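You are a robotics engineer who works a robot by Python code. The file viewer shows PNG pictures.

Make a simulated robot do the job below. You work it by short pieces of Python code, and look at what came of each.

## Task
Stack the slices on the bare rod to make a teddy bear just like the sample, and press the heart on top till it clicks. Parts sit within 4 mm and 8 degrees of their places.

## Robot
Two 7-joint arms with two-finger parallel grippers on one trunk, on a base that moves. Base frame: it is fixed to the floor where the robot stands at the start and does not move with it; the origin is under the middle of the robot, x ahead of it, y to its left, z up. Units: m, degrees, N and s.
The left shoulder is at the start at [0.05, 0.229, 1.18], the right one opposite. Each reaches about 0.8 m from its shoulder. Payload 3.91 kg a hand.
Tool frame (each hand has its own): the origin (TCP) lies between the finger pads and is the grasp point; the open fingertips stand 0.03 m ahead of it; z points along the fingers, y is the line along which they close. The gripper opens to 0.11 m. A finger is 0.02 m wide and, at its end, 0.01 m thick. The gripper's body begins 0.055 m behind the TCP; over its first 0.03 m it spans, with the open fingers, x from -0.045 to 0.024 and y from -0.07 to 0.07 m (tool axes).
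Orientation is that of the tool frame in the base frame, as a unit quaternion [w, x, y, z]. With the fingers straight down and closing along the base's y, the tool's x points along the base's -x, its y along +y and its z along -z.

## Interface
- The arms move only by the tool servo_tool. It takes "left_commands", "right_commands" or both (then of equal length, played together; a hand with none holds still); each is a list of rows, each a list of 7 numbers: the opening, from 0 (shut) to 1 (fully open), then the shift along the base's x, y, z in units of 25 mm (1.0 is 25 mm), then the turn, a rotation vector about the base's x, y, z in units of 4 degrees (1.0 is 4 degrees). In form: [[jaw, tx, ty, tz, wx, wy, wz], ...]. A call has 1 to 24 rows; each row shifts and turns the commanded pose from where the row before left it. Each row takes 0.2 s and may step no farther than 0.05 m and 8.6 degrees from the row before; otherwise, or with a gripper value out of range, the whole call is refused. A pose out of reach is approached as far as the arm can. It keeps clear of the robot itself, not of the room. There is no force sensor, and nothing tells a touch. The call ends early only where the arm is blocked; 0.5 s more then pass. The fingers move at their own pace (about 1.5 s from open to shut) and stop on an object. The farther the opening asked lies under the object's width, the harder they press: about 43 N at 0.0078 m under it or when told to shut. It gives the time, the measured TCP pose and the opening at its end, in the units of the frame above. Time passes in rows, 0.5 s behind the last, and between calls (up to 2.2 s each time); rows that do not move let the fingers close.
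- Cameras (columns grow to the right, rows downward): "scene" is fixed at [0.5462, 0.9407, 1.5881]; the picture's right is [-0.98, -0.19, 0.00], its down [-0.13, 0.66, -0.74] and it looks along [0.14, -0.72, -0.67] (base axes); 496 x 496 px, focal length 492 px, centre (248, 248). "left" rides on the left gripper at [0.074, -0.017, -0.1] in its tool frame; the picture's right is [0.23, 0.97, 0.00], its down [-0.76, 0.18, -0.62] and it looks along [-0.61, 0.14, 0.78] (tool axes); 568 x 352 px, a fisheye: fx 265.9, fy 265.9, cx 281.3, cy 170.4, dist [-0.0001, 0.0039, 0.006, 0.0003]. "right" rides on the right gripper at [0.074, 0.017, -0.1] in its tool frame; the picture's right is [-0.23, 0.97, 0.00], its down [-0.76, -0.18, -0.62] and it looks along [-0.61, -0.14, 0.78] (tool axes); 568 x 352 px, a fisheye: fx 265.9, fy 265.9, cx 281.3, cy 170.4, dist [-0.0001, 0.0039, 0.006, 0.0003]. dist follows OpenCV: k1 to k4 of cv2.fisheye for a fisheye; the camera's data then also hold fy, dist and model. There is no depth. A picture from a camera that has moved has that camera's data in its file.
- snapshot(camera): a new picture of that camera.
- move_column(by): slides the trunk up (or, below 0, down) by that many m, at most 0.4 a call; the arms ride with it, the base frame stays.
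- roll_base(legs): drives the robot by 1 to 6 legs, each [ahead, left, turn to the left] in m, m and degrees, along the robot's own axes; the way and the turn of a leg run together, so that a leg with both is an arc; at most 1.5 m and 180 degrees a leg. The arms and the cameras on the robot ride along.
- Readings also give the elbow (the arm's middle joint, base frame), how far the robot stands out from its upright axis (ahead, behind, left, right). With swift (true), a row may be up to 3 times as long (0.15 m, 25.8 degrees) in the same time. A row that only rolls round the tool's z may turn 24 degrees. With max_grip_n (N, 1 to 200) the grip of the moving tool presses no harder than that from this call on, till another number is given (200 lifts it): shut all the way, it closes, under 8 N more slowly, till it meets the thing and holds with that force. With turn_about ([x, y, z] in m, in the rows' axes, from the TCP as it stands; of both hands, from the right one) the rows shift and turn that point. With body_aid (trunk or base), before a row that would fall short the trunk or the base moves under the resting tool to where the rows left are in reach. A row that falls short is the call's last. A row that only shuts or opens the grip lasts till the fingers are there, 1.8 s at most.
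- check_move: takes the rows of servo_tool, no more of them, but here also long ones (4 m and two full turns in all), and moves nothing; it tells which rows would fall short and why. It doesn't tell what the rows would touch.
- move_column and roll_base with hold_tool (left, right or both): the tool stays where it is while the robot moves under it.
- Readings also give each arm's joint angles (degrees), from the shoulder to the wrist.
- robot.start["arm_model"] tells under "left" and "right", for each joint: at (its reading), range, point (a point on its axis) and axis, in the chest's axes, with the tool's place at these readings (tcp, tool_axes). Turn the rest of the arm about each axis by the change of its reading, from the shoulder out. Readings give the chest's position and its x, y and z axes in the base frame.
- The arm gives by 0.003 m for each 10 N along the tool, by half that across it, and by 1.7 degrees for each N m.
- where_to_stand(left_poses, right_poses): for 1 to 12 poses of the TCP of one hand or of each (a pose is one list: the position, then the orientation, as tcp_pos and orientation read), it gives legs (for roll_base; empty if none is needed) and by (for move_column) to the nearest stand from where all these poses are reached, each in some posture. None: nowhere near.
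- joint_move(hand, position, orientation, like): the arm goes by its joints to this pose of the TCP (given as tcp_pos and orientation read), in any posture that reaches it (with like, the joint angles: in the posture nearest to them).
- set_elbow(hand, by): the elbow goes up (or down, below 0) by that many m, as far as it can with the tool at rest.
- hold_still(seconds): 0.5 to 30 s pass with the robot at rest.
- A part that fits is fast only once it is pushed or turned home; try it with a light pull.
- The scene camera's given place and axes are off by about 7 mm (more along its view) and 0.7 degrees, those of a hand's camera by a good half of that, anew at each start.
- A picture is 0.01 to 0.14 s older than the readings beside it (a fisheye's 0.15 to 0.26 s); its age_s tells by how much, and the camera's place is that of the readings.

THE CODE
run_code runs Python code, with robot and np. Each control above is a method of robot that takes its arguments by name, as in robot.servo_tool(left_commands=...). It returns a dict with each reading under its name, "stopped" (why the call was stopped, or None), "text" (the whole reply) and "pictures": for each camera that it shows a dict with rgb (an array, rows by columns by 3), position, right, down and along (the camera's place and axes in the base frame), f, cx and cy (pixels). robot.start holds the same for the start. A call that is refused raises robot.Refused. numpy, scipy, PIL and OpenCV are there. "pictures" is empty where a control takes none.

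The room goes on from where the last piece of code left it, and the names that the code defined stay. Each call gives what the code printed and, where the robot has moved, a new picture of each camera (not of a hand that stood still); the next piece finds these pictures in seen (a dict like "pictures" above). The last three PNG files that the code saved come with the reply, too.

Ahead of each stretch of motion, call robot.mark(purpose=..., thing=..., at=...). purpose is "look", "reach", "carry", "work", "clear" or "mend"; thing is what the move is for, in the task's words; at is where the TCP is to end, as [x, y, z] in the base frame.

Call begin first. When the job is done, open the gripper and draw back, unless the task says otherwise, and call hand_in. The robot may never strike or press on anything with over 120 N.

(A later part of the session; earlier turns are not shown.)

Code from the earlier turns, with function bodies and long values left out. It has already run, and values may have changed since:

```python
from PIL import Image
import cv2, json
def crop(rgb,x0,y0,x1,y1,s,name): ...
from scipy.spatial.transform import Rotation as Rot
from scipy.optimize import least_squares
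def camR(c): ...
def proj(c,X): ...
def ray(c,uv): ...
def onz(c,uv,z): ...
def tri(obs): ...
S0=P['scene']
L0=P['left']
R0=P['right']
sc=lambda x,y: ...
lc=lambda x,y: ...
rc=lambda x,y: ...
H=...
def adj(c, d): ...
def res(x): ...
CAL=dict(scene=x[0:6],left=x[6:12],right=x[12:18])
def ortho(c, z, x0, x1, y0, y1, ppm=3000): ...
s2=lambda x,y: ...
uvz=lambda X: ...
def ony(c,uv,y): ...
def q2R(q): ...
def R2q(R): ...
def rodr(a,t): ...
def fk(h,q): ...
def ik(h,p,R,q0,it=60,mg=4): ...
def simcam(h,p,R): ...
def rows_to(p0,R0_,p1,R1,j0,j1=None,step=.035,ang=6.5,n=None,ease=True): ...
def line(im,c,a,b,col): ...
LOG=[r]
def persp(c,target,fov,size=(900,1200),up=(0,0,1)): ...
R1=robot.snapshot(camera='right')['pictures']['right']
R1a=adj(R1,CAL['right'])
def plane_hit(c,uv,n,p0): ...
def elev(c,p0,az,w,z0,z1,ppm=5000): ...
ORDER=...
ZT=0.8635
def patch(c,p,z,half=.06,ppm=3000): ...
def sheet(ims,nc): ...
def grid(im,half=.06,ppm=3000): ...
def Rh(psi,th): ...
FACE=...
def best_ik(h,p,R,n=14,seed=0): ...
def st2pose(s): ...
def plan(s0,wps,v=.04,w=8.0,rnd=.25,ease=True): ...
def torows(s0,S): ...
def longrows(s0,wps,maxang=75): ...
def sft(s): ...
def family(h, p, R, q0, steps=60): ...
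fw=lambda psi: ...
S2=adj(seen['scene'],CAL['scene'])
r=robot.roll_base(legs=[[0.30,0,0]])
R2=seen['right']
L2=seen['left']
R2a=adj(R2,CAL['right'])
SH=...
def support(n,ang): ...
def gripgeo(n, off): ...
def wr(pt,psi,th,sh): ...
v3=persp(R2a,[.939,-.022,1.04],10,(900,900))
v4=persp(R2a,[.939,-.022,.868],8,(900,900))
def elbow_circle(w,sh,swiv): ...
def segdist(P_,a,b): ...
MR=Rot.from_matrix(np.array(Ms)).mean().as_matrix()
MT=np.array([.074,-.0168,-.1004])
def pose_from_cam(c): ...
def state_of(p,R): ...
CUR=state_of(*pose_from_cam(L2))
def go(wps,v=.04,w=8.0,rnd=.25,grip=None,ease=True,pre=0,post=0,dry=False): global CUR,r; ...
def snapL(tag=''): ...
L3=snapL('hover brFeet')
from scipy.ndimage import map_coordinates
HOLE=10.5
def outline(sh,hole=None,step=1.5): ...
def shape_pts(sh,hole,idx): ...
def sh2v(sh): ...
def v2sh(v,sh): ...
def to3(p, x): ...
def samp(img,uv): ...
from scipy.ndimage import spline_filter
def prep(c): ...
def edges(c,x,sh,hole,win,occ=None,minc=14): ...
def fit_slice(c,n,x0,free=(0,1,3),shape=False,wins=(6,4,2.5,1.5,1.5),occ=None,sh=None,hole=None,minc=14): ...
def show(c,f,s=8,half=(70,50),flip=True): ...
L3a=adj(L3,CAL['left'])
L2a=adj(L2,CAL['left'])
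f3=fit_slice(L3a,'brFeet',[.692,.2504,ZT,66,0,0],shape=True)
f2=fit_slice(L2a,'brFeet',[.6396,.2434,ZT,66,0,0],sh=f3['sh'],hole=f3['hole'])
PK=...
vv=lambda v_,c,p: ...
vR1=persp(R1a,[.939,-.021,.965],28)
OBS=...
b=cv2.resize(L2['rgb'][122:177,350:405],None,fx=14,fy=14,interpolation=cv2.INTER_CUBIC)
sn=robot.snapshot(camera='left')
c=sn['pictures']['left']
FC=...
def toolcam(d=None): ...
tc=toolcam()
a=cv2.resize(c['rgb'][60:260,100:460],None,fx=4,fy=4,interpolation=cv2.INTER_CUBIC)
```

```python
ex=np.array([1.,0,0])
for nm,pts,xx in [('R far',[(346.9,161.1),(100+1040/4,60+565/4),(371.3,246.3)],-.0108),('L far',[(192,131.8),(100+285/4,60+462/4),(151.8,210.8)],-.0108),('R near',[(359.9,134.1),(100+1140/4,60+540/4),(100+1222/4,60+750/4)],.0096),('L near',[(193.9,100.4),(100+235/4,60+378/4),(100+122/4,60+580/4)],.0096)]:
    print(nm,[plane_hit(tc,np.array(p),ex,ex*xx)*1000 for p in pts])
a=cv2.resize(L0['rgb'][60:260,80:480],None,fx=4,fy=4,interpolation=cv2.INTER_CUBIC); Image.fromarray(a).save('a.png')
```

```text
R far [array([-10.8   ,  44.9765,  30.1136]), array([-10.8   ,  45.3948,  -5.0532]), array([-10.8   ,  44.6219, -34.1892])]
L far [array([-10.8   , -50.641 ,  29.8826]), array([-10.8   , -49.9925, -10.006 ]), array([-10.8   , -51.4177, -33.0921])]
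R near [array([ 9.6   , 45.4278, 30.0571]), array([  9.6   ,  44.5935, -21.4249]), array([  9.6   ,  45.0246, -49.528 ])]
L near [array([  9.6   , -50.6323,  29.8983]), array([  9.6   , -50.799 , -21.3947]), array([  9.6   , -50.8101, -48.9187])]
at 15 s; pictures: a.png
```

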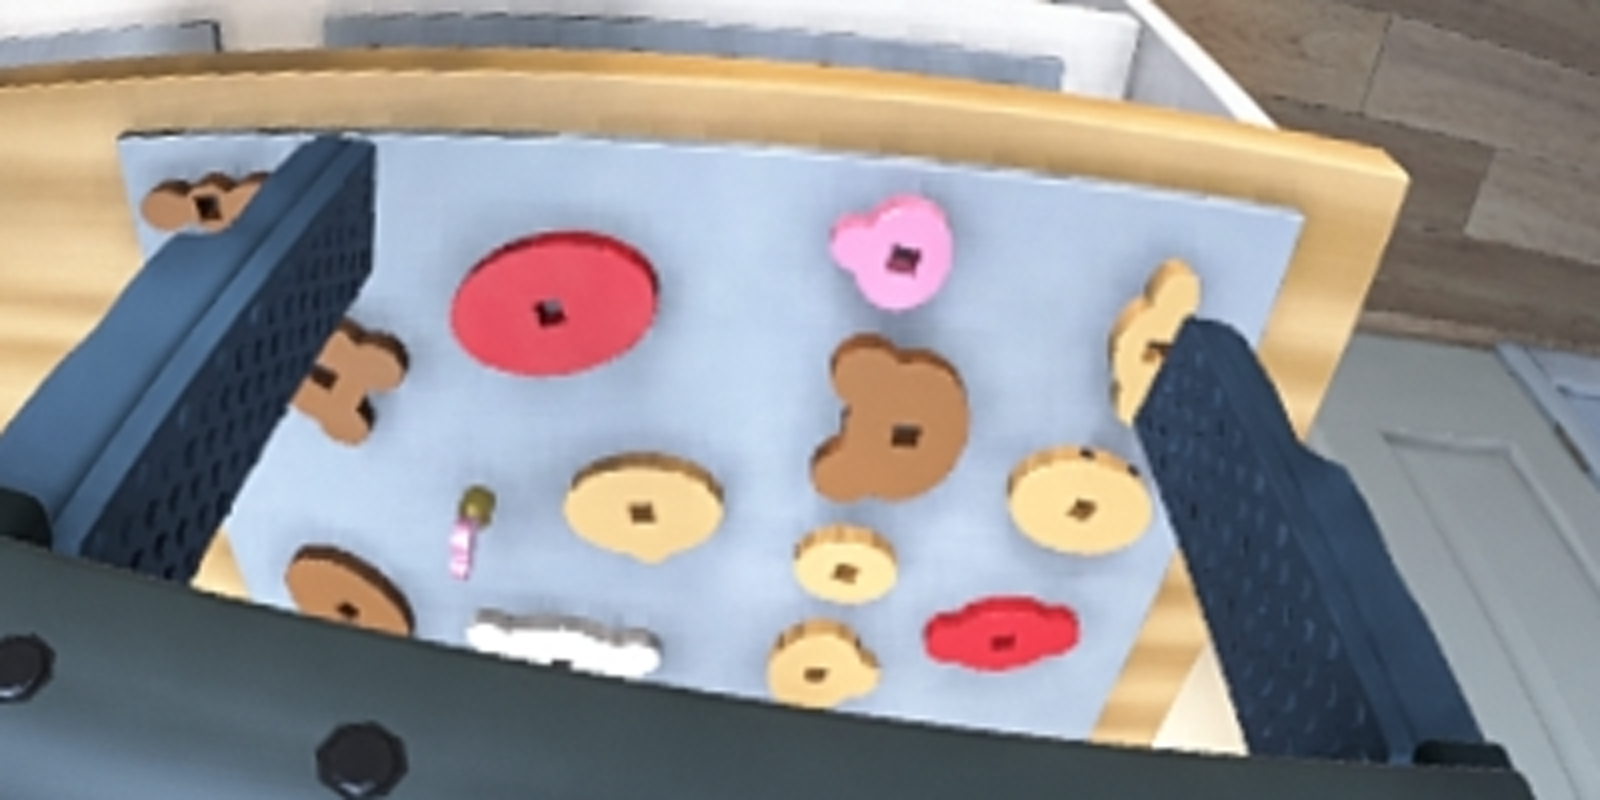

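```python
tcr=dict(tc); MRr=np.diag([1,-1,1])@MR@np.diag([-1,1,1]); tcr['right'],tcr['down'],tcr['along']=MRr.T; tcr['position']=MT*[1,-1,1]
for p in [(567,420),(603,492),(1150,303),(1148,395)]: print(plane_hit(tcr,np.array(p)/3,np.array([0,0,1.]),np.array([0,0,.03]))*1000)
def run_ba(verbose=True):
    global CAL,ZT,LM,ODO,PN
    keys=list(PK); lms=sorted({o[1] for o in OBS}); flat=[n for n in lms if n.split('#')[0] in SH]; other=[n for n in lms if n not in flat]
    def init(n):
        o=[(adj(PK[k][0],CAL[PK[k][1]]),uv) for k,m,uv,_ in OBS if m==n]
        return onz(o[0][0],o[0][1],ZT)[:2] if n in flat else tri(o)[0]
    x0=np.r_[CAL['scene'],CAL['left'],CAL['right'],0,0,0,ZT,np.zeros(6*len(keys)),np.concatenate([init(n) for n in flat+other])]
    b=22+6*len(keys)
    def un(x):
        lm={n:np.r_[x[b+2*i:b+2*i+2],x[21]] for i,n in enumerate(flat)}; b2=b+2*len(flat)
        lm.update({n:x[b2+3*i:b2+3*i+3] for i,n in enumerate(other)})
        cal=dict(scene=x[0:6],left=x[6:12],right=x[12:18]); cams={}
        for i,k in enumerate(keys):
            c,h,post=PK[k]; c={a:c[a] for a in c if a not in('rgb','sp')}; c=adj(c,cal[h]+x[22+6*i:28+6*i])
            if not post and h!='scene':
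                Rz=Rot.from_rotvec([0,0,x[20]]).as_matrix(); c['position']=Rz@c['position']+[x[18],x[19],0]
                for a in('right','down','along'): c[a]=Rz@c[a]
            cams[k]=c
        return cal,cams,lm
    byk={k:[o for o in OBS if o[0]==k] for k in keys}
    def rs(x):
        cal,cams,lm=un(x); rr=[]
        for k in keys:
            o=byk[k]
            if o: rr.append(((proj(cams[k],np.array([lm[a[1]] for a in o]))-np.array([a[2] for a in o]))/np.array([a[3] for a in o])[:,None]).ravel())
        rr.append(x[0:6]/np.r_[[np.radians(.6)]*3,.008,.008,.01])
        for i in(1,2): rr.append(x[6*i:6*i+6]/np.r_[[np.radians(.3)]*3,[.003]*3])
        rr.append(x[18:21]/[.006,.006,np.radians(.4)])
        rr.append((x[22:b].reshape(-1,6)/np.r_[[np.radians(.06)]*3,[.0005]*3]).ravel())
        if 'rodtip' in lm: rr.append((lm['rodtip']-lm['rodbase'])[:2]/.0004)
        return np.concatenate(rr)
    s_=least_squares(rs,x0,loss='soft_l1',f_scale=2,x_scale='jac'); x=s_.x; CAL,cams,LM=un(x); ZT=x[21]; ODO=x[18:21]; PN=cams
    cov=np.linalg.inv(s_.jac.T@s_.jac); sd=np.sqrt(np.diag(cov))
    print('cost',s_.cost,'dof',len(s_.fun)-len(x),'ZT',ZT,sd[21],'odo',ODO,sd[18:21])
    for i,h in enumerate(('scene','left','right')): print(h,np.degrees(CAL[h][:3]),CAL[h][3:]*1000,'sd',np.degrees(sd[6*i:6*i+3]),sd[6*i+3:6*i+6]*1000)
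    print('left cam shift in tool mm',MR@CAL['left'][3:]*1000)
    if verbose:
        for k,n,uv,sg in OBS:
            e=proj(cams[k],LM[n])-uv
            if np.abs(e).max()>2*sg: print('  ',k,n,e)
    print({n:LM[n] for n in other})
run_ba()
tc2=toolcam(CAL['left'])
for w,o in FC.items():
    print(w,[plane_hit(tc2,np.array(uv),np.array([0,0,1.]),np.array([0,0,.03]))*1000 for uv in o.values()])
crop(S2['rgb'],310,55,400,145,12,'a.png')
Sa=adj(S0,CAL['scene']); p=np.array(LOG[1]['right_tcp_pos']);Rt=q2R(LOG[1]['right_orientation'])
for y in(.055,-.055,.06,-.06):
    for z in(.03,.02): print(y,z,[(proj(Sa,p+Rt@np.array([x_,y,z]))-[310,55])*12 for x_ in(.01,-.01)])
```

```text
[  8.0334 -55.4214  30.    ]
[-10.5947 -55.2624  30.    ]
[ 7.7832 59.177  30.    ]
[-12.2301  58.2225  30.    ]
cost 8.754478098361664 dof 63 ZT 0.8617416367222117 0.0018712508509020668 odo [0.001  0.001  0.0005] [0.0018 0.0026 0.0029]
scene [ 0.6356 -0.2944  0.2801] [-2.4723 -3.9612  0.2086] sd [0.1867 0.2241 0.1915] [4.0992 3.1747 3.3203]
left [-0.1245  0.1249 -0.3774] [2.9129 0.8791 7.1666] sd [0.1261 0.1677 0.1324] [1.0674 1.689  1.0275]
right [-0.1287  0.2405 -0.0311] [-0.746  -0.354  -0.4534] sd [0.151  0.1378 0.1398] [1.4734 1.889  1.2748]
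left cam shift in tool mm [-4.3585  4.0075  5.0558]
{'rodbase': array([ 0.9471, -0.0206,  0.8589]), 'rodtip': array([ 0.9471, -0.0208,  1.0568])}
0.1101 [array([  7.5423, -56.6213,  30.    ]), array([-12.6637, -56.6915,  30.    ]), array([ 7.6276, 58.4602, 30.    ]), array([-12.0765,  58.1559,  30.    ])]
0.0821 [array([  7.0327, -45.2228,  30.    ]), array([-12.6708, -45.1206,  30.    ]), array([ 7.7947, 47.1938, 30.    ]), array([-11.8158,  46.8869,  30.    ])]
0.055 0.03 [array([267.302 , 468.1612]), array([187.1244, 436.9443])]
0.055 0.02 [array([300.0319, 442.7433]), array([219.8035, 411.86  ])]
-0.055 0.03 [array([280.7156, 926.7851]), array([205.7955, 893.6861])]
-0.055 0.02 [array([311.1995, 901.722 ]), array([236.2359, 868.9368])]
0.06 0.03 [array([266.6459, 445.7291]), array([186.2118, 414.619 ])]
0.06 0.02 [array([299.4858, 420.299 ]), array([219.0005, 389.5233])]
-0.06 0.03 [array([281.2824, 946.1626]), array([206.5849, 912.9968])]
-0.06 0.02 [array([311.6714, 921.1189]), array([236.9308, 888.2659])]
at 15 s; pictures: a.png
```

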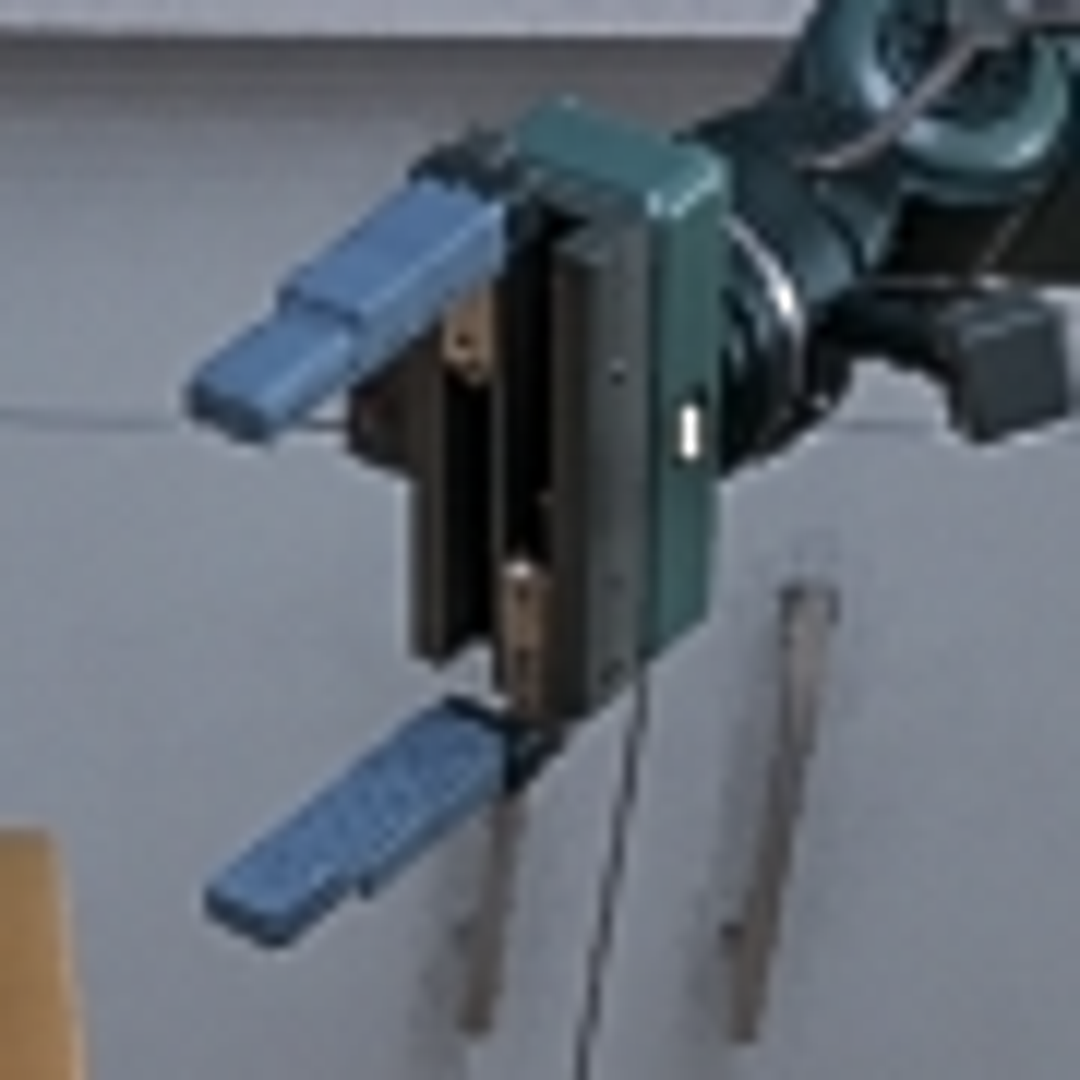

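```python
import inspect
FOBS=[('left',sy,sx,np.array(uv)) for (sy,sx),uv in FC[0.1101].items()]+[('right',-1,1,np.array([567,420])/3),('right',-1,-1,np.array([603,492])/3),('right',1,1,np.array([1150,303])/3),('right',1,-1,np.array([1148,395])/3)]
FING=np.array([.0096,.0558,.0265])
def run_ba(verbose=True):
    global CAL,ZT,LM,ODO,PN,FING
    keys=list(PK); lms=sorted({o[1] for o in OBS}); flat=[n for n in lms if n.split('#')[0] in SH]; other=[n for n in lms if n not in flat]
    def init(n):
        o=[(adj(PK[k][0],CAL[PK[k][1]]),uv) for k,m,uv,_ in OBS if m==n]
        return onz(o[0][0],o[0][1],ZT)[:2] if n in flat else tri(o)[0]
    x0=np.r_[CAL['scene'],CAL['left'],CAL['right'],0,0,0,ZT,np.zeros(6*len(keys)),np.concatenate([init(n) for n in flat+other]),FING]
    b=22+6*len(keys); lite={k:{a:PK[k][0][a] for a in PK[k][0] if a not in('rgb','sp')} for k in keys}
    def un(x):
        lm={n:np.r_[x[b+2*i:b+2*i+2],x[21]] for i,n in enumerate(flat)}; b2=b+2*len(flat)
        lm.update({n:x[b2+3*i:b2+3*i+3] for i,n in enumerate(other)})
        cal=dict(scene=x[0:6],left=x[6:12],right=x[12:18]); cams={}
        for i,k in enumerate(keys):
            _,h,post=PK[k]; c=adj(lite[k],cal[h]+x[22+6*i:28+6*i])
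            if not post and h!='scene':
                Rz=Rot.from_rotvec([0,0,x[20]]).as_matrix(); c['position']=Rz@c['position']+[x[18],x[19],0]
                for a in('right','down','along'): c[a]=Rz@c[a]
            cams[k]=c
        return cal,cams,lm
    byk={k:[o for o in OBS if o[0]==k] for k in keys}
    def rs(x):
        cal,cams,lm=un(x); rr=[]
        for k in keys:
            o=byk[k]
            if o: rr.append(((proj(cams[k],np.array([lm[a[1]] for a in o]))-np.array([a[2] for a in o]))/np.array([a[3] for a in o])[:,None]).ravel())
        tcs=dict(left=adj(tc,cal['left']),right=adj(tcr,cal['right']))
        for h,sy,sx,uv in FOBS: rr.append((proj(tcs[h],x[-3:]*[sx,sy,1])-uv)/(.6 if h=='left' else 1.))
        rr.append((x[-3:]-[.01,.0555,.028])/[.001,.0012,.002])
        rr.append(x[0:6]/np.r_[[np.radians(.6)]*3,.008,.008,.01])
        for i in(1,2): rr.append(x[6*i:6*i+6]/np.r_[[np.radians(.3)]*3,[.003,.003,.005]])
        rr.append(x[18:21]/[.006,.006,np.radians(.4)])
        rr.append((x[22:b].reshape(-1,6)/np.r_[[np.radians(.06)]*3,[.0005]*3]).ravel())
        if 'rodtip' in lm: rr.append((lm['rodtip']-lm['rodbase'])[:2]/.0004)
        return np.concatenate(rr)
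    s_=least_squares(rs,x0,loss='soft_l1',f_scale=2,x_scale='jac'); x=s_.x; CAL,cams,LM=un(x); ZT=x[21]; ODO=x[18:21]; PN=cams; FING=x[-3:]
    cov=np.linalg.inv(s_.jac.T@s_.jac); sd=np.sqrt(np.diag(cov))
    print('cost',s_.cost,'dof',len(s_.fun)-len(x),'ZT',ZT,sd[21],'odo',ODO,sd[18:21],'finger',FING,sd[-3:])
    g=np.zeros(len(x)); g[21]=1; g[-1]=.819; print('sd of tip height over tray',np.sqrt(g@cov@g))
    for i,h in enumerate(('scene','left','right')): print(h,np.degrees(CAL[h][:3]),CAL[h][3:]*1000,'sd',np.degrees(sd[6*i:6*i+3]),sd[6*i+3:6*i+6]*1000)
    print('left cam shift in tool mm',MR@CAL['left'][3:]*1000)
    if verbose:
        for k,n,uv,sg in OBS:
            e=proj(cams[k],LM[n])-uv
            if np.abs(e).max()>2*sg: print('  ',k,n,e)
    print({n:LM[n] for n in other})
run_ba()
Sa=adj(S0,CAL['scene']);La=adj(L0,CAL['left']);L3a=adj(L3,CAL['left'])
POS={n:LM[n][:2].copy() for n in ORDER}; ROD=LM['rodtip'][:2].copy()
f3=fit_slice(L3a,'brFeet',[*onz(L3a,f3['uv'],ZT),67,0,0],shape=True,wins=(2,2,1.5)); print(f3['x'],sh2v(f3['sh']),f3['hole'],f3['rms']); SH['brFeet']=f3['sh']
print('heart',tri([(Sa,sc(844,312)),(La,lc(496,582))]),tri([(Sa,sc(843,252)),(La,lc(475,650))]))
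```

```text
cost 10.569194308286068 dof 79 ZT 0.8600037301515175 0.0009849124242571653 odo [ 0.0005  0.0019 -0.0001] [0.0015 0.0024 0.0028] finger [0.0097 0.0561 0.0282] [0.0002 0.0005 0.0014]
sd of tip height over tray 0.0008455829437319354
scene [ 0.6015 -0.2585  0.2779] [-2.6047 -3.3937 -0.1302] sd [0.1792 0.2087 0.1765] [3.7602 3.0609 3.0775]
left [-0.1202  0.142  -0.3598] [ 2.5021 -0.4765  7.7736] sd [0.1197 0.1463 0.0982] [0.4559 0.8659 0.833 ]
right [-0.1032  0.2778 -0.0817] [-2.5884 -0.5696  0.1385] sd [0.1321 0.107  0.1044] [0.4684 0.8917 0.9755]
left cam shift in tool mm [-3.7873  3.4534  6.3755]
{'rodbase': array([ 0.9465, -0.0204,  0.8575]), 'rodtip': array([ 0.9465, -0.0206,  1.0552])}
[ 0.6914  0.2451  0.86   67.5008  0.      0.    ] [18.4977 24.9497 16.9111 18.0847 11.546  10.7793] 10.461996418584897 0.30676923573888076
heart (array([0.6965, 0.3049, 0.8517]), [array([-0.2, -0.4]), array([ 0.4, -0.3])]) (array([0.6959, 0.3053, 0.8867]), [array([-0.1, -0.2]), array([ 0.2, -0.2])])
at 15 s; pictures: none, as the robot has not moved
```

```python
p_,R_=st2pose(CUR); APEX=np.array([.0097,0,.028]); CUR[:3]=p_+R_@APEX
THK=.011
def grasp_state(x,psi,th=35,h=.002,jaw=.75):
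    return np.r_[np.r_[x[0],x[1],ZT-THK+h]-.0015*fw(psi),psi,th,jaw]
def near(a,ref): return ref+(a-ref+180)%360-180
psi=near(f3['x'][3]-180,CUR[3]); g=grasp_state(f3['x'],psi)
robot.mark(purpose='reach',thing='first slice (small brown one with feet)',at=[float(v) for v in st2pose(g)[0]])
h1=g.copy();h1[2]=.895; h2=g.copy();h2[2]=.874
go([h1,h2],v=.025); L4=snapL('hover2 brFeet'); L4a=adj(L4,CAL['left'])
f4=fit_slice(L4a,'brFeet',f3['x'],shape=True); print(f4['x'],sh2v(f4['sh']),f4['hole'],f4['rms'])
Image.fromarray(show(L4a,f4,5,(120,80))).save('a.png')
```

```text
hover2 brFeet cmd [   0.692     0.2465    0.874  -112.4992   35.        0.75  ] 
  cam [ 0.3  -1.7  -0.24  0.03  0.18 -0.15] tcp [ 0.94 -1.9  -0.76 -0.14  0.28 -0.16] fk [ 0.47 -0.9  -0.85 -0.01  0.21 -0.19] 
  w 0.0821 q [61.2, 60.1, -73.7, 91.8, 111.3, -78.5, -88.1] chest z 1.1835 t 16.7
[ 0.6918  0.2462  0.86   67.5329  0.      0.    ] [18.5486 24.5923 16.5242 17.7645 11.6005 10.6699] 10.383267648646905 0.27847849697902516
at 17 s; pictures: scene, left, a.png
```

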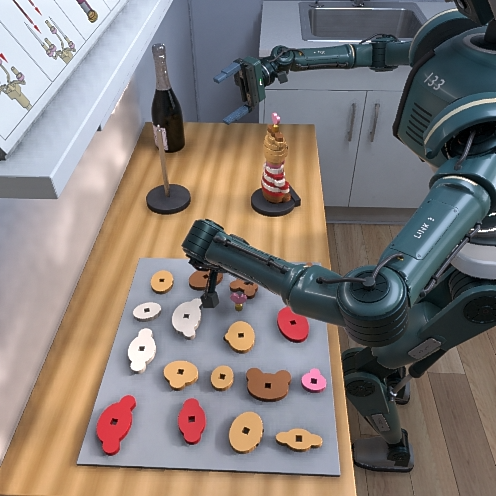

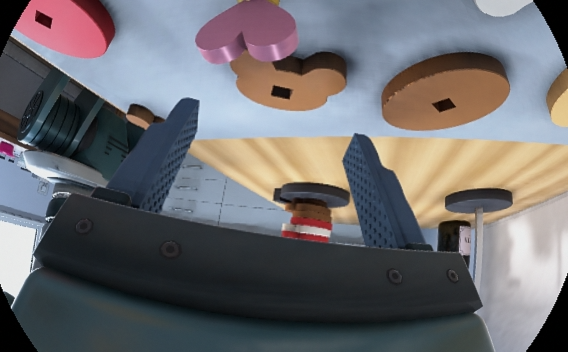

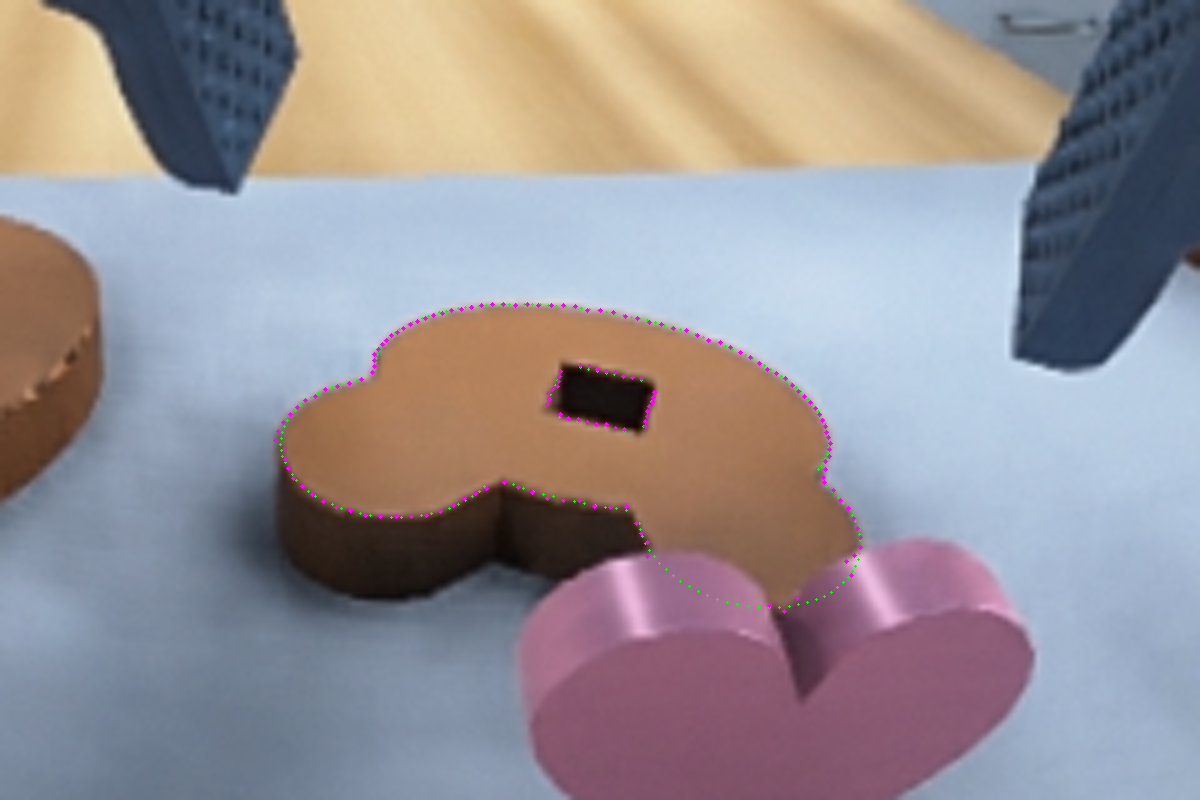

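```python
def fused(c):
    rr=c['read']; p1,R1_=pose_from_cam(c); p2,R2_=np.array(rr['left_tcp_pos']),q2R(rr['left_orientation']); p3,R3_,_,_=fk('left',rr['left_joint angles']); 
    Rc=np.array(rr['chest axes']).T; p3=Rc@p3+rr['chest position']; R3_=Rc@R3_
    w=np.array([.42,.23,.35]); p=w[0]*p1+w[1]*p2+w[2]*p3; R=Rot.from_matrix(np.array([R1_,R2_,R3_])).mean(weights=w).as_matrix()
    return p,R
def bestcam(c):
    p,R=fused(c); d=dict(c); d['right'],d['down'],d['along']=(R@MR).T; d['position']=p+R@MT; return adj(d,CAL['left'])
def actual(c):
    a=state_of(*fused(c)); a[3]=near(a[3],c['cmd'][3]); return a
L4b=bestcam(L4); f4=fit_slice(L4b,'brFeet',f3['x'],shape=True); print(f4['x'],sh2v(f4['sh']),actual(L4))
def corrected(want,c):
    a=actual(c); t=np.array(want,float); t[:5]+=c['cmd'][:5]-a[:5]; return t
g=corrected(grasp_state(f4['x'],near(f4['x'][3]-180,CUR[3])),L4); print(g)
def grip(force=12,jaw=0.):
    global r
    r=robot.servo_tool(left_commands=[[jaw,0,0,0,0,0,0]],max_grip_n=force); LOG.append(r); CUR[5]=jaw
rows=go([g],v=.012,dry=True)
r=robot.servo_tool(left_commands=rows+[[.75,0,0,0,0,0,0],[0,0,0,0,0,0,0],[0,0,0,0,0,0,0]],max_grip_n=12); LOG.append(r); CUR=g.copy(); CUR[5]=0; print(r['stopped'])
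L5=snapL('grip brFeet')
crop(L5['rgb'],170,40,400,200,6,'a.png')
```

```text
[ 0.6921  0.2469  0.86   67.4723  0.      0.    ] [18.4989 24.4895 16.4823 17.6881 11.562  10.6226] [   0.6925    0.2451    0.8734 -112.521    35.2138   -0.1662]
[   0.6922    0.2498    0.8516 -112.5058   34.7862    0.75  ]
None
grip brFeet cmd [   0.6922    0.2498    0.8516 -112.5058   34.7862    0.    ] 
  cam [-1.81  0.25  0.67 -0.1   0.14  0.03] tcp [-1.64 -1.27 -1.68  0.06  0.17  0.14] fk [-0.61 -0.51 -0.72 -0.1   0.21  0.03] 
  w 0.0493 q [58.8, 59.5, -74.0, 90.1, 110.2, -76.7, -90.5] chest z 1.1835 t 20.2
at 20 s; pictures: scene, left, a.png
```

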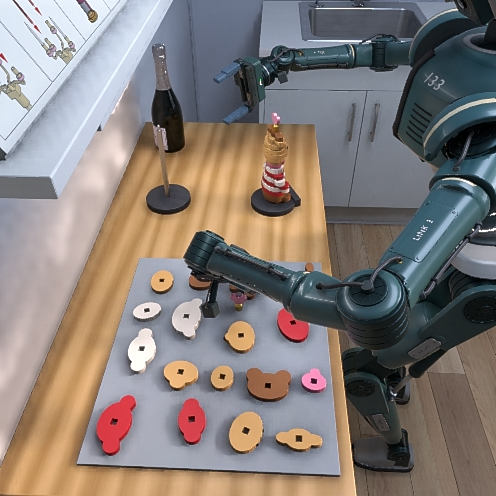

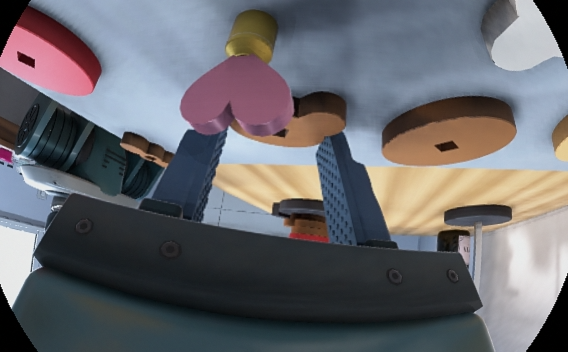

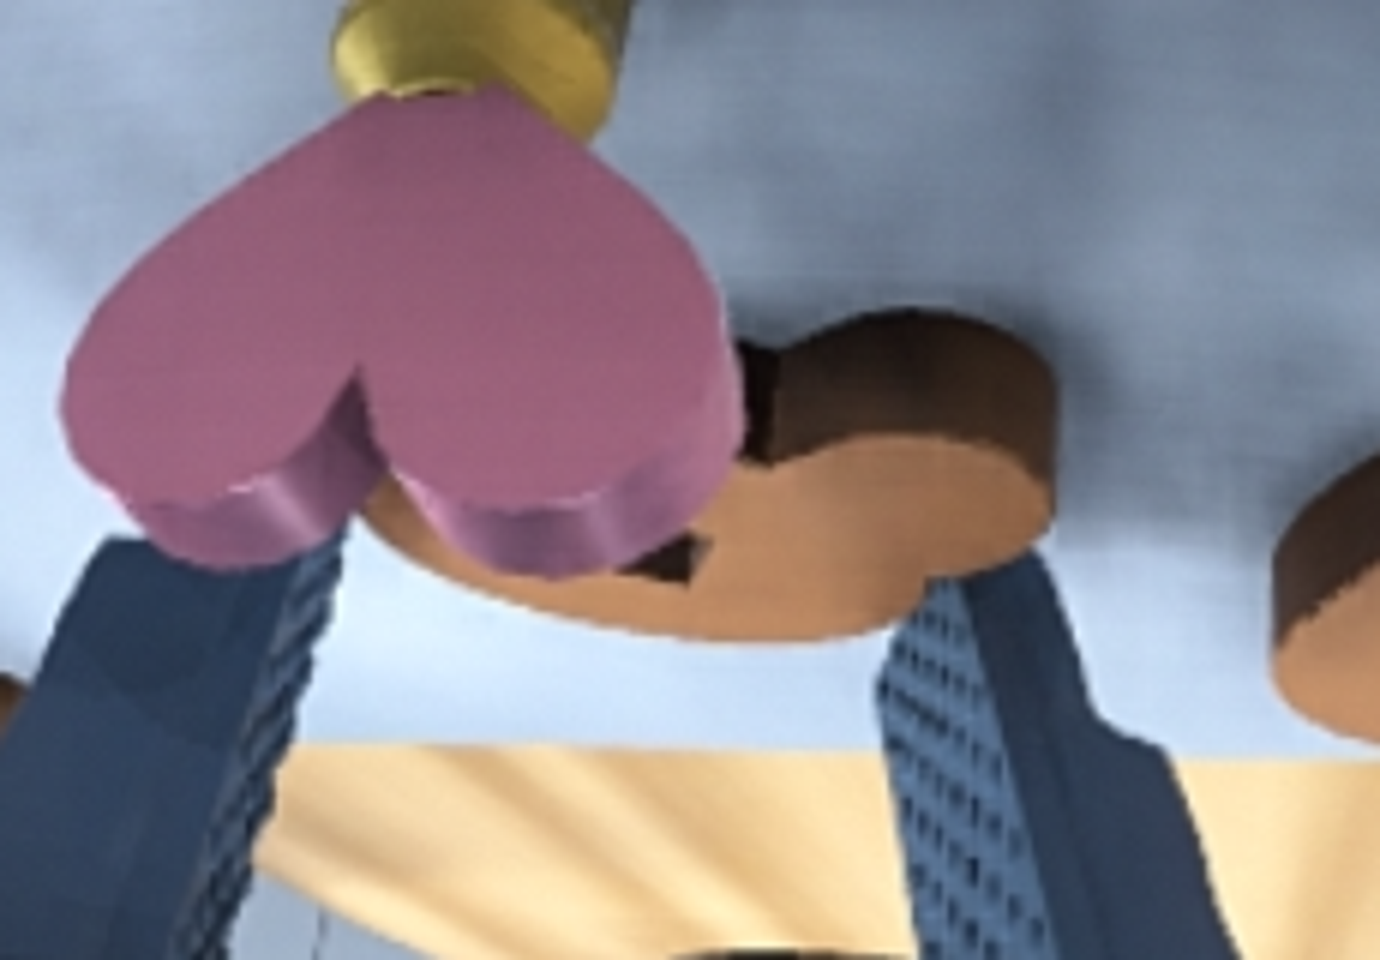

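```python
PSR=7.5; ZPIN=LM['rodtip'][2]
def rod_state(z,psi=None,jaw=0.):
    psi=PSR if psi is None else psi
    return np.r_[np.r_[ROD,z]-.0015*fw(psi),psi,35,jaw]
a=CUR.copy();a[2]+=.07
e=rod_state(ZPIN+.017); m=e.copy(); m[:3]+=-.035*fw(-45)+[0,0,.018]; m[3]=e[3]-8
rows=go([a,m,e],v=.035,w=7.5,post=1,dry=True); print(len(rows))
print(robot.check_move(left_commands=longrows(CUR,[a,m,e,rod_state(.86)]))['text'])
S=plan(CUR,[a,m,e],v=.035,w=7.5); print(S)
```

```text
20
every row is in reach
[[   0.6922    0.2498    0.8705 -112.5058   34.7862    0.    ]
 [   0.6935    0.2484    0.9048 -111.8816   34.7874    0.    ]
 [   0.7053    0.2356    0.9311 -106.0592   34.7985    0.    ]
 [   0.7203    0.2194    0.9424  -98.6874   34.8126    0.    ]
 [   0.7354    0.2033    0.9535  -91.3156   34.8266    0.    ]
 [   0.7504    0.1871    0.9646  -83.9438   34.8407    0.    ]
 [   0.7654    0.1709    0.9757  -76.5721   34.8548    0.    ]
 [   0.7804    0.1547    0.9868  -69.2003   34.8688    0.    ]
 [   0.7954    0.1386    0.9979  -61.8285   34.8829    0.    ]
 [   0.8104    0.1224    1.009   -54.4568   34.897     0.    ]
 [   0.8254    0.1062    1.0201  -47.085    34.9111    0.    ]
 [   0.8404    0.09      1.0312  -39.7132   34.9251    0.    ]
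 [   0.8554    0.0739    1.0423  -32.3414   34.9392    0.    ]
 [   0.8704    0.0577    1.0534  -24.9697   34.9533    0.    ]
 [   0.8854    0.0415    1.0645  -17.5979   34.9674    0.    ]
 [   0.9004    0.0253    1.0756  -10.2261   34.9814    0.    ]
 [   0.9157    0.009     1.0859   -2.8543   34.9951    0.    ]
 [   0.9354   -0.0112    1.0791    4.4153   35.        0.    ]
 [   0.945    -0.0207    1.0722    7.5      35.        0.    ]]
at 20 s; pictures: scene
```

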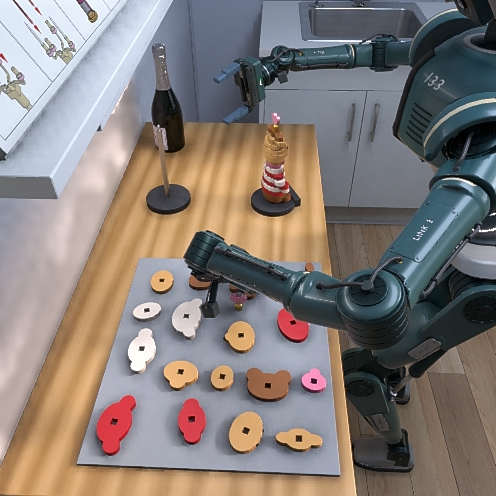

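```python
robot.mark(purpose='carry',thing='first slice (small brown one with feet) onto the rod',at=[float(v) for v in st2pose(rod_state(.86))[0]])
go([a,m,e],v=.035,w=7.5,post=1); L6=snapL('rod hover 1')
def snapR():
    c=robot.snapshot(camera='right')['pictures']['right']; return c
R6=snapR(); R6a=adj(R6,CAL['right']); print(R6['position'],R2['position'])
crop(L6['rgb'],200,20,380,180,7,'a.png')
Image.fromarray(persp(R6a,[*ROD,1.06],22,(1200,900))['rgb']).save('b.png')
```

```text
rod hover 1 cmd [ 0.945  -0.0207  1.0722  7.5    35.      0.    ] 
  cam [ 0.93 -0.62 -0.68 -0.06 -0.14  0.04] tcp [ 0.2  -1.58 -1.51 -0.03 -0.12  0.06] fk [ 0.23 -1.04 -1.14  0.03 -0.14  0.12] 
  w 0.0492 q [95.6, -5.5, -83.2, 44.7, 59.9, -79.7, 58.5] chest z 1.1797 t 24.7
[ 0.7105 -0.2507  1.0808] [ 0.7105 -0.2506  1.0808]
at 25 s; pictures: scene, left, a.png, b.png
```

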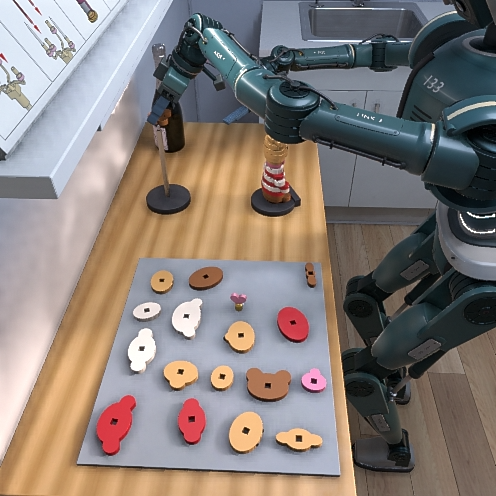

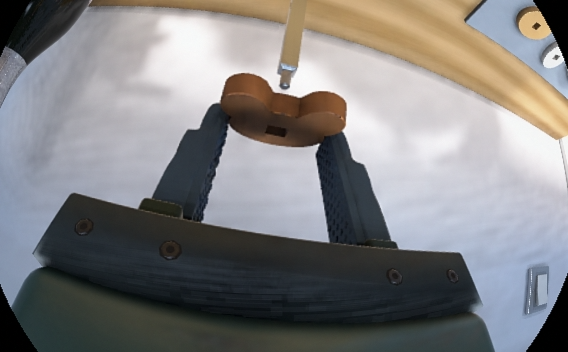

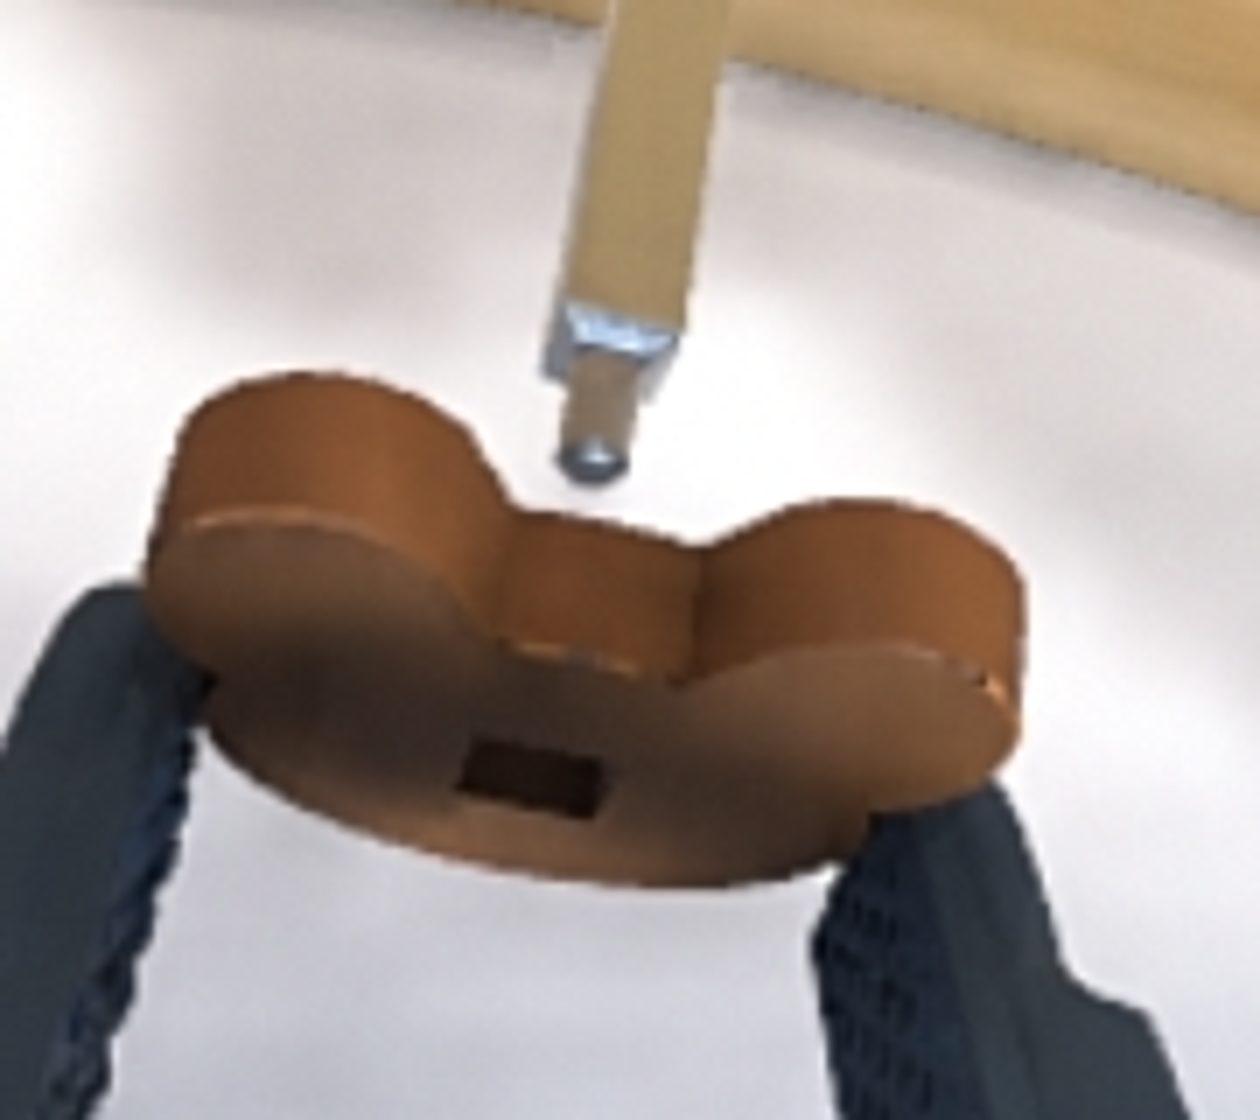

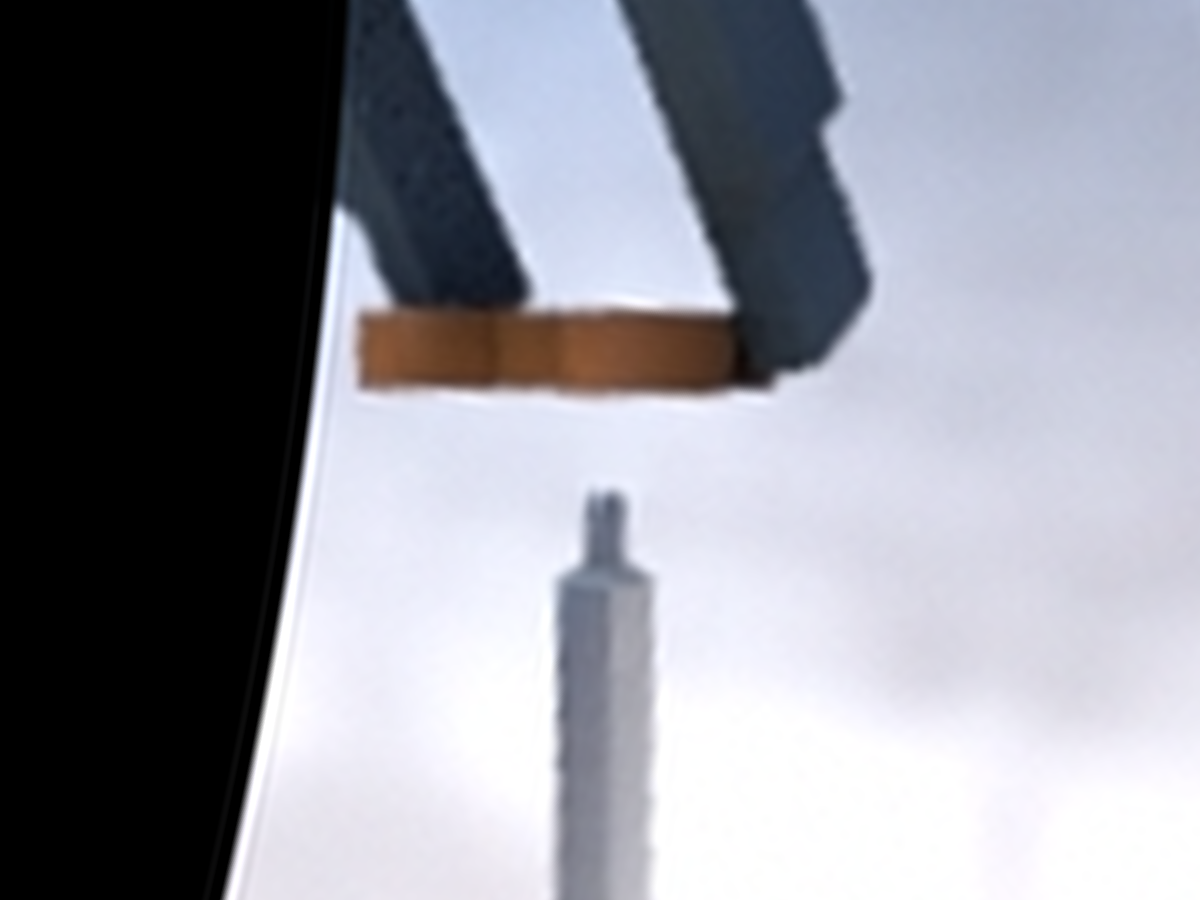

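```python
def gsearch(c,X,T,win,minc=8):
    img=prep(c); uv=proj(c,X); tg_=proj(c,X+2e-4*T)-uv; tg_/=np.linalg.norm(tg_,axis=1)[:,None]+1e-12; nn=np.c_[tg_[:,1],-tg_[:,0]]
    ts=np.arange(-win-2,win+2.01,.2); pr=sum(samp(img,uv[:,None]+ts[None,:,None]*nn[:,None]+k*tg_[:,None]) for k in(-.7,0,.7))/3
    g=np.linalg.norm(pr[:,4:]-pr[:,:-4],axis=2)/.8; t2=ts[2:-2]; k=(g*np.exp(-.5*(t2/win)**2)*(np.abs(t2)<=win)).argmax(1); off=np.zeros(len(k)); gv=g[np.arange(len(k)),k]
    for i,kk in enumerate(k):
        a=max(kk-3,0);b=min(kk+4,g.shape[1]); kk=a+g[i,a:b].argmax(); a=max(kk-5,0);b=min(kk+6,g.shape[1])
        w=np.clip(g[i,a:b]-.5*g[i,kk],0,None); off[i]=(w*t2[a:b]).sum()/(w.sum()+1e-9)
    Hh,Ww=c['rgb'].shape[:2]
    ok=(gv>minc)&(uv[:,0]>3)&(uv[:,0]<Ww-3)&(uv[:,1]>3)&(uv[:,1]<Hh-3)
    return ok,uv+off[:,None]*nn,nn
EZ=np.array([0,0,1.])
def rod_pts(q,cpos,zlo,zhi=-.001,top=True):
    # q: x,y,z shoulder,yaw,side(mm),pin radius(mm), pin height(mm)
    R=Rot.from_euler('z',q[3],degrees=True).as_matrix(); o=np.array(q[:3]); h=q[4]/2000
    cs=np.array([[-1,1,0],[-1,-1,0],[1,-1,0],[1,1,0]])*h@R.T+o
    d=np.linalg.norm((cs-cpos)[:,:2],axis=1); v=(o-cpos)*[1,1,0]; v/=np.linalg.norm(v); lat=np.cross(EZ,v)
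    ang=((cs-cpos)@lat)/((cs-cpos)@v); ids=sorted({int(ang.argmax()),int(ang.argmin()),int(d.argmin())}) if 'ids' not in rod_pts.__dict__ or rod_pts.ids is None else rod_pts.ids
    X=[];T=[]
    for i in ids:
        for z in np.arange(zlo,zhi,.0015): X.append(cs[i]+z*EZ);T.append(EZ)
    if top:
        for t in np.linspace(.15,.85,8): X.append(cs[0]+(cs[1]-cs[0])*t);T.append((cs[1]-cs[0])/(2*h))
        for sg in(1,-1):
            for z in np.linspace(.0045,.009,5): X.append(o+sg*lat*q[5]/1000+z*EZ);T.append(EZ)
    return np.array(X),np.array(T),ids
def fit_rod(c,q0,free,zlo=-.035,zhi=-.001,wins=(3,2,1.2,1.2),top=True):
    q=np.array(q0,float); scl=np.array([.001,.001,.001,1,1,1,1]); 
    for win in wins:
        rod_pts.ids=None; X,T,ids=rod_pts(q,c['position'],zlo,zhi,top); rod_pts.ids=ids; ok,e,nn=gsearch(c,X,T,win)
        def un(a):
            qq=q.copy()
            for k,fr in enumerate(free):
                if isinstance(fr,int): qq[fr]+=a[k]*scl[fr]
                else: qq[:3]+=a[k]*.001*fr
            return qq
        rs=lambda a:((proj(c,rod_pts(un(a),c['position'],zlo,zhi,top)[0])-e)*nn).sum(1)[ok]
        s_=least_squares(rs,np.zeros(len(free)),loss='cauchy',f_scale=.4); q=un(s_.x)
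    X=rod_pts(q,c['position'],zlo,zhi,top)[0]; rod_pts.ids=None
    return dict(q=q,rms=np.median(np.abs(s_.fun))*1.48,n=int(ok.sum()),e=e[ok],uv=proj(c,X))
def showpts(c,groups,center,half=(60,50),s=9,rot=2):
    u0,v0=np.round(center).astype(int); x0=max(u0-half[0],0);y0=max(v0-half[1],0)
    im=cv2.resize(c['rgb'][y0:y0+2*half[1],x0:x0+2*half[0]],None,fx=s,fy=s,interpolation=cv2.INTER_CUBIC)
    for pts,col,rad in groups:
        for u_ in (pts-[x0,y0])*s: cv2.circle(im,(int(u_[0]),int(u_[1])),rad,col,-1)
    return np.ascontiguousarray(np.rot90(im,rot))
L6b=bestcam(L6)
X,e_=tri([(L6b,np.array([200+595/7,20+462/7])),(R6a,vv(persp(R6a,[*ROD,1.06],22,(1200,900)),R6a,(606,503)))]); print('pin head',X,e_)
e135=np.array([-.7,.714,0])
fr=fit_rod(R6a,[X[0],X[1],1.043,7,9.3,2.5,12],[e135,2,3,4,5],zlo=-.06); print(fr['q'],fr['rms'],fr['n'])
fl=fit_rod(L6b,[X[0],X[1],fr['q'][2],7,9.3,2.5,12],[0,1,3,4,5]); print(fl['q'],fl['rms'],fl['n'])
Image.fromarray(showpts(L6b,[(fl['uv'],(0,255,0),1),(fl['e'],(255,0,255),2)],proj(L6b,fl['q'][:3]),(40,50),10)).save('a.png')
Image.fromarray(showpts(R6a,[(fr['uv'],(0,255,0),1),(fr['e'],(255,0,255),2)],proj(R6a,fr['q'][:3]),(50,35),12,1)).save('b.png')
```

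```text
pin head [ 0.9461 -0.0215  1.0522] [array([-0.8,  0.6]), array([-0.3, -0.3])]
[ 0.9462 -0.0217  1.0434  4.9584  9.7061  2.7979 12.    ] 0.15734512026990988 137
[ 0.947  -0.0211  1.0434 11.3901 10.6377  2.8073 12.    ] 0.16408902149542307 86
at 25 s; pictures: a.png, b.png
```

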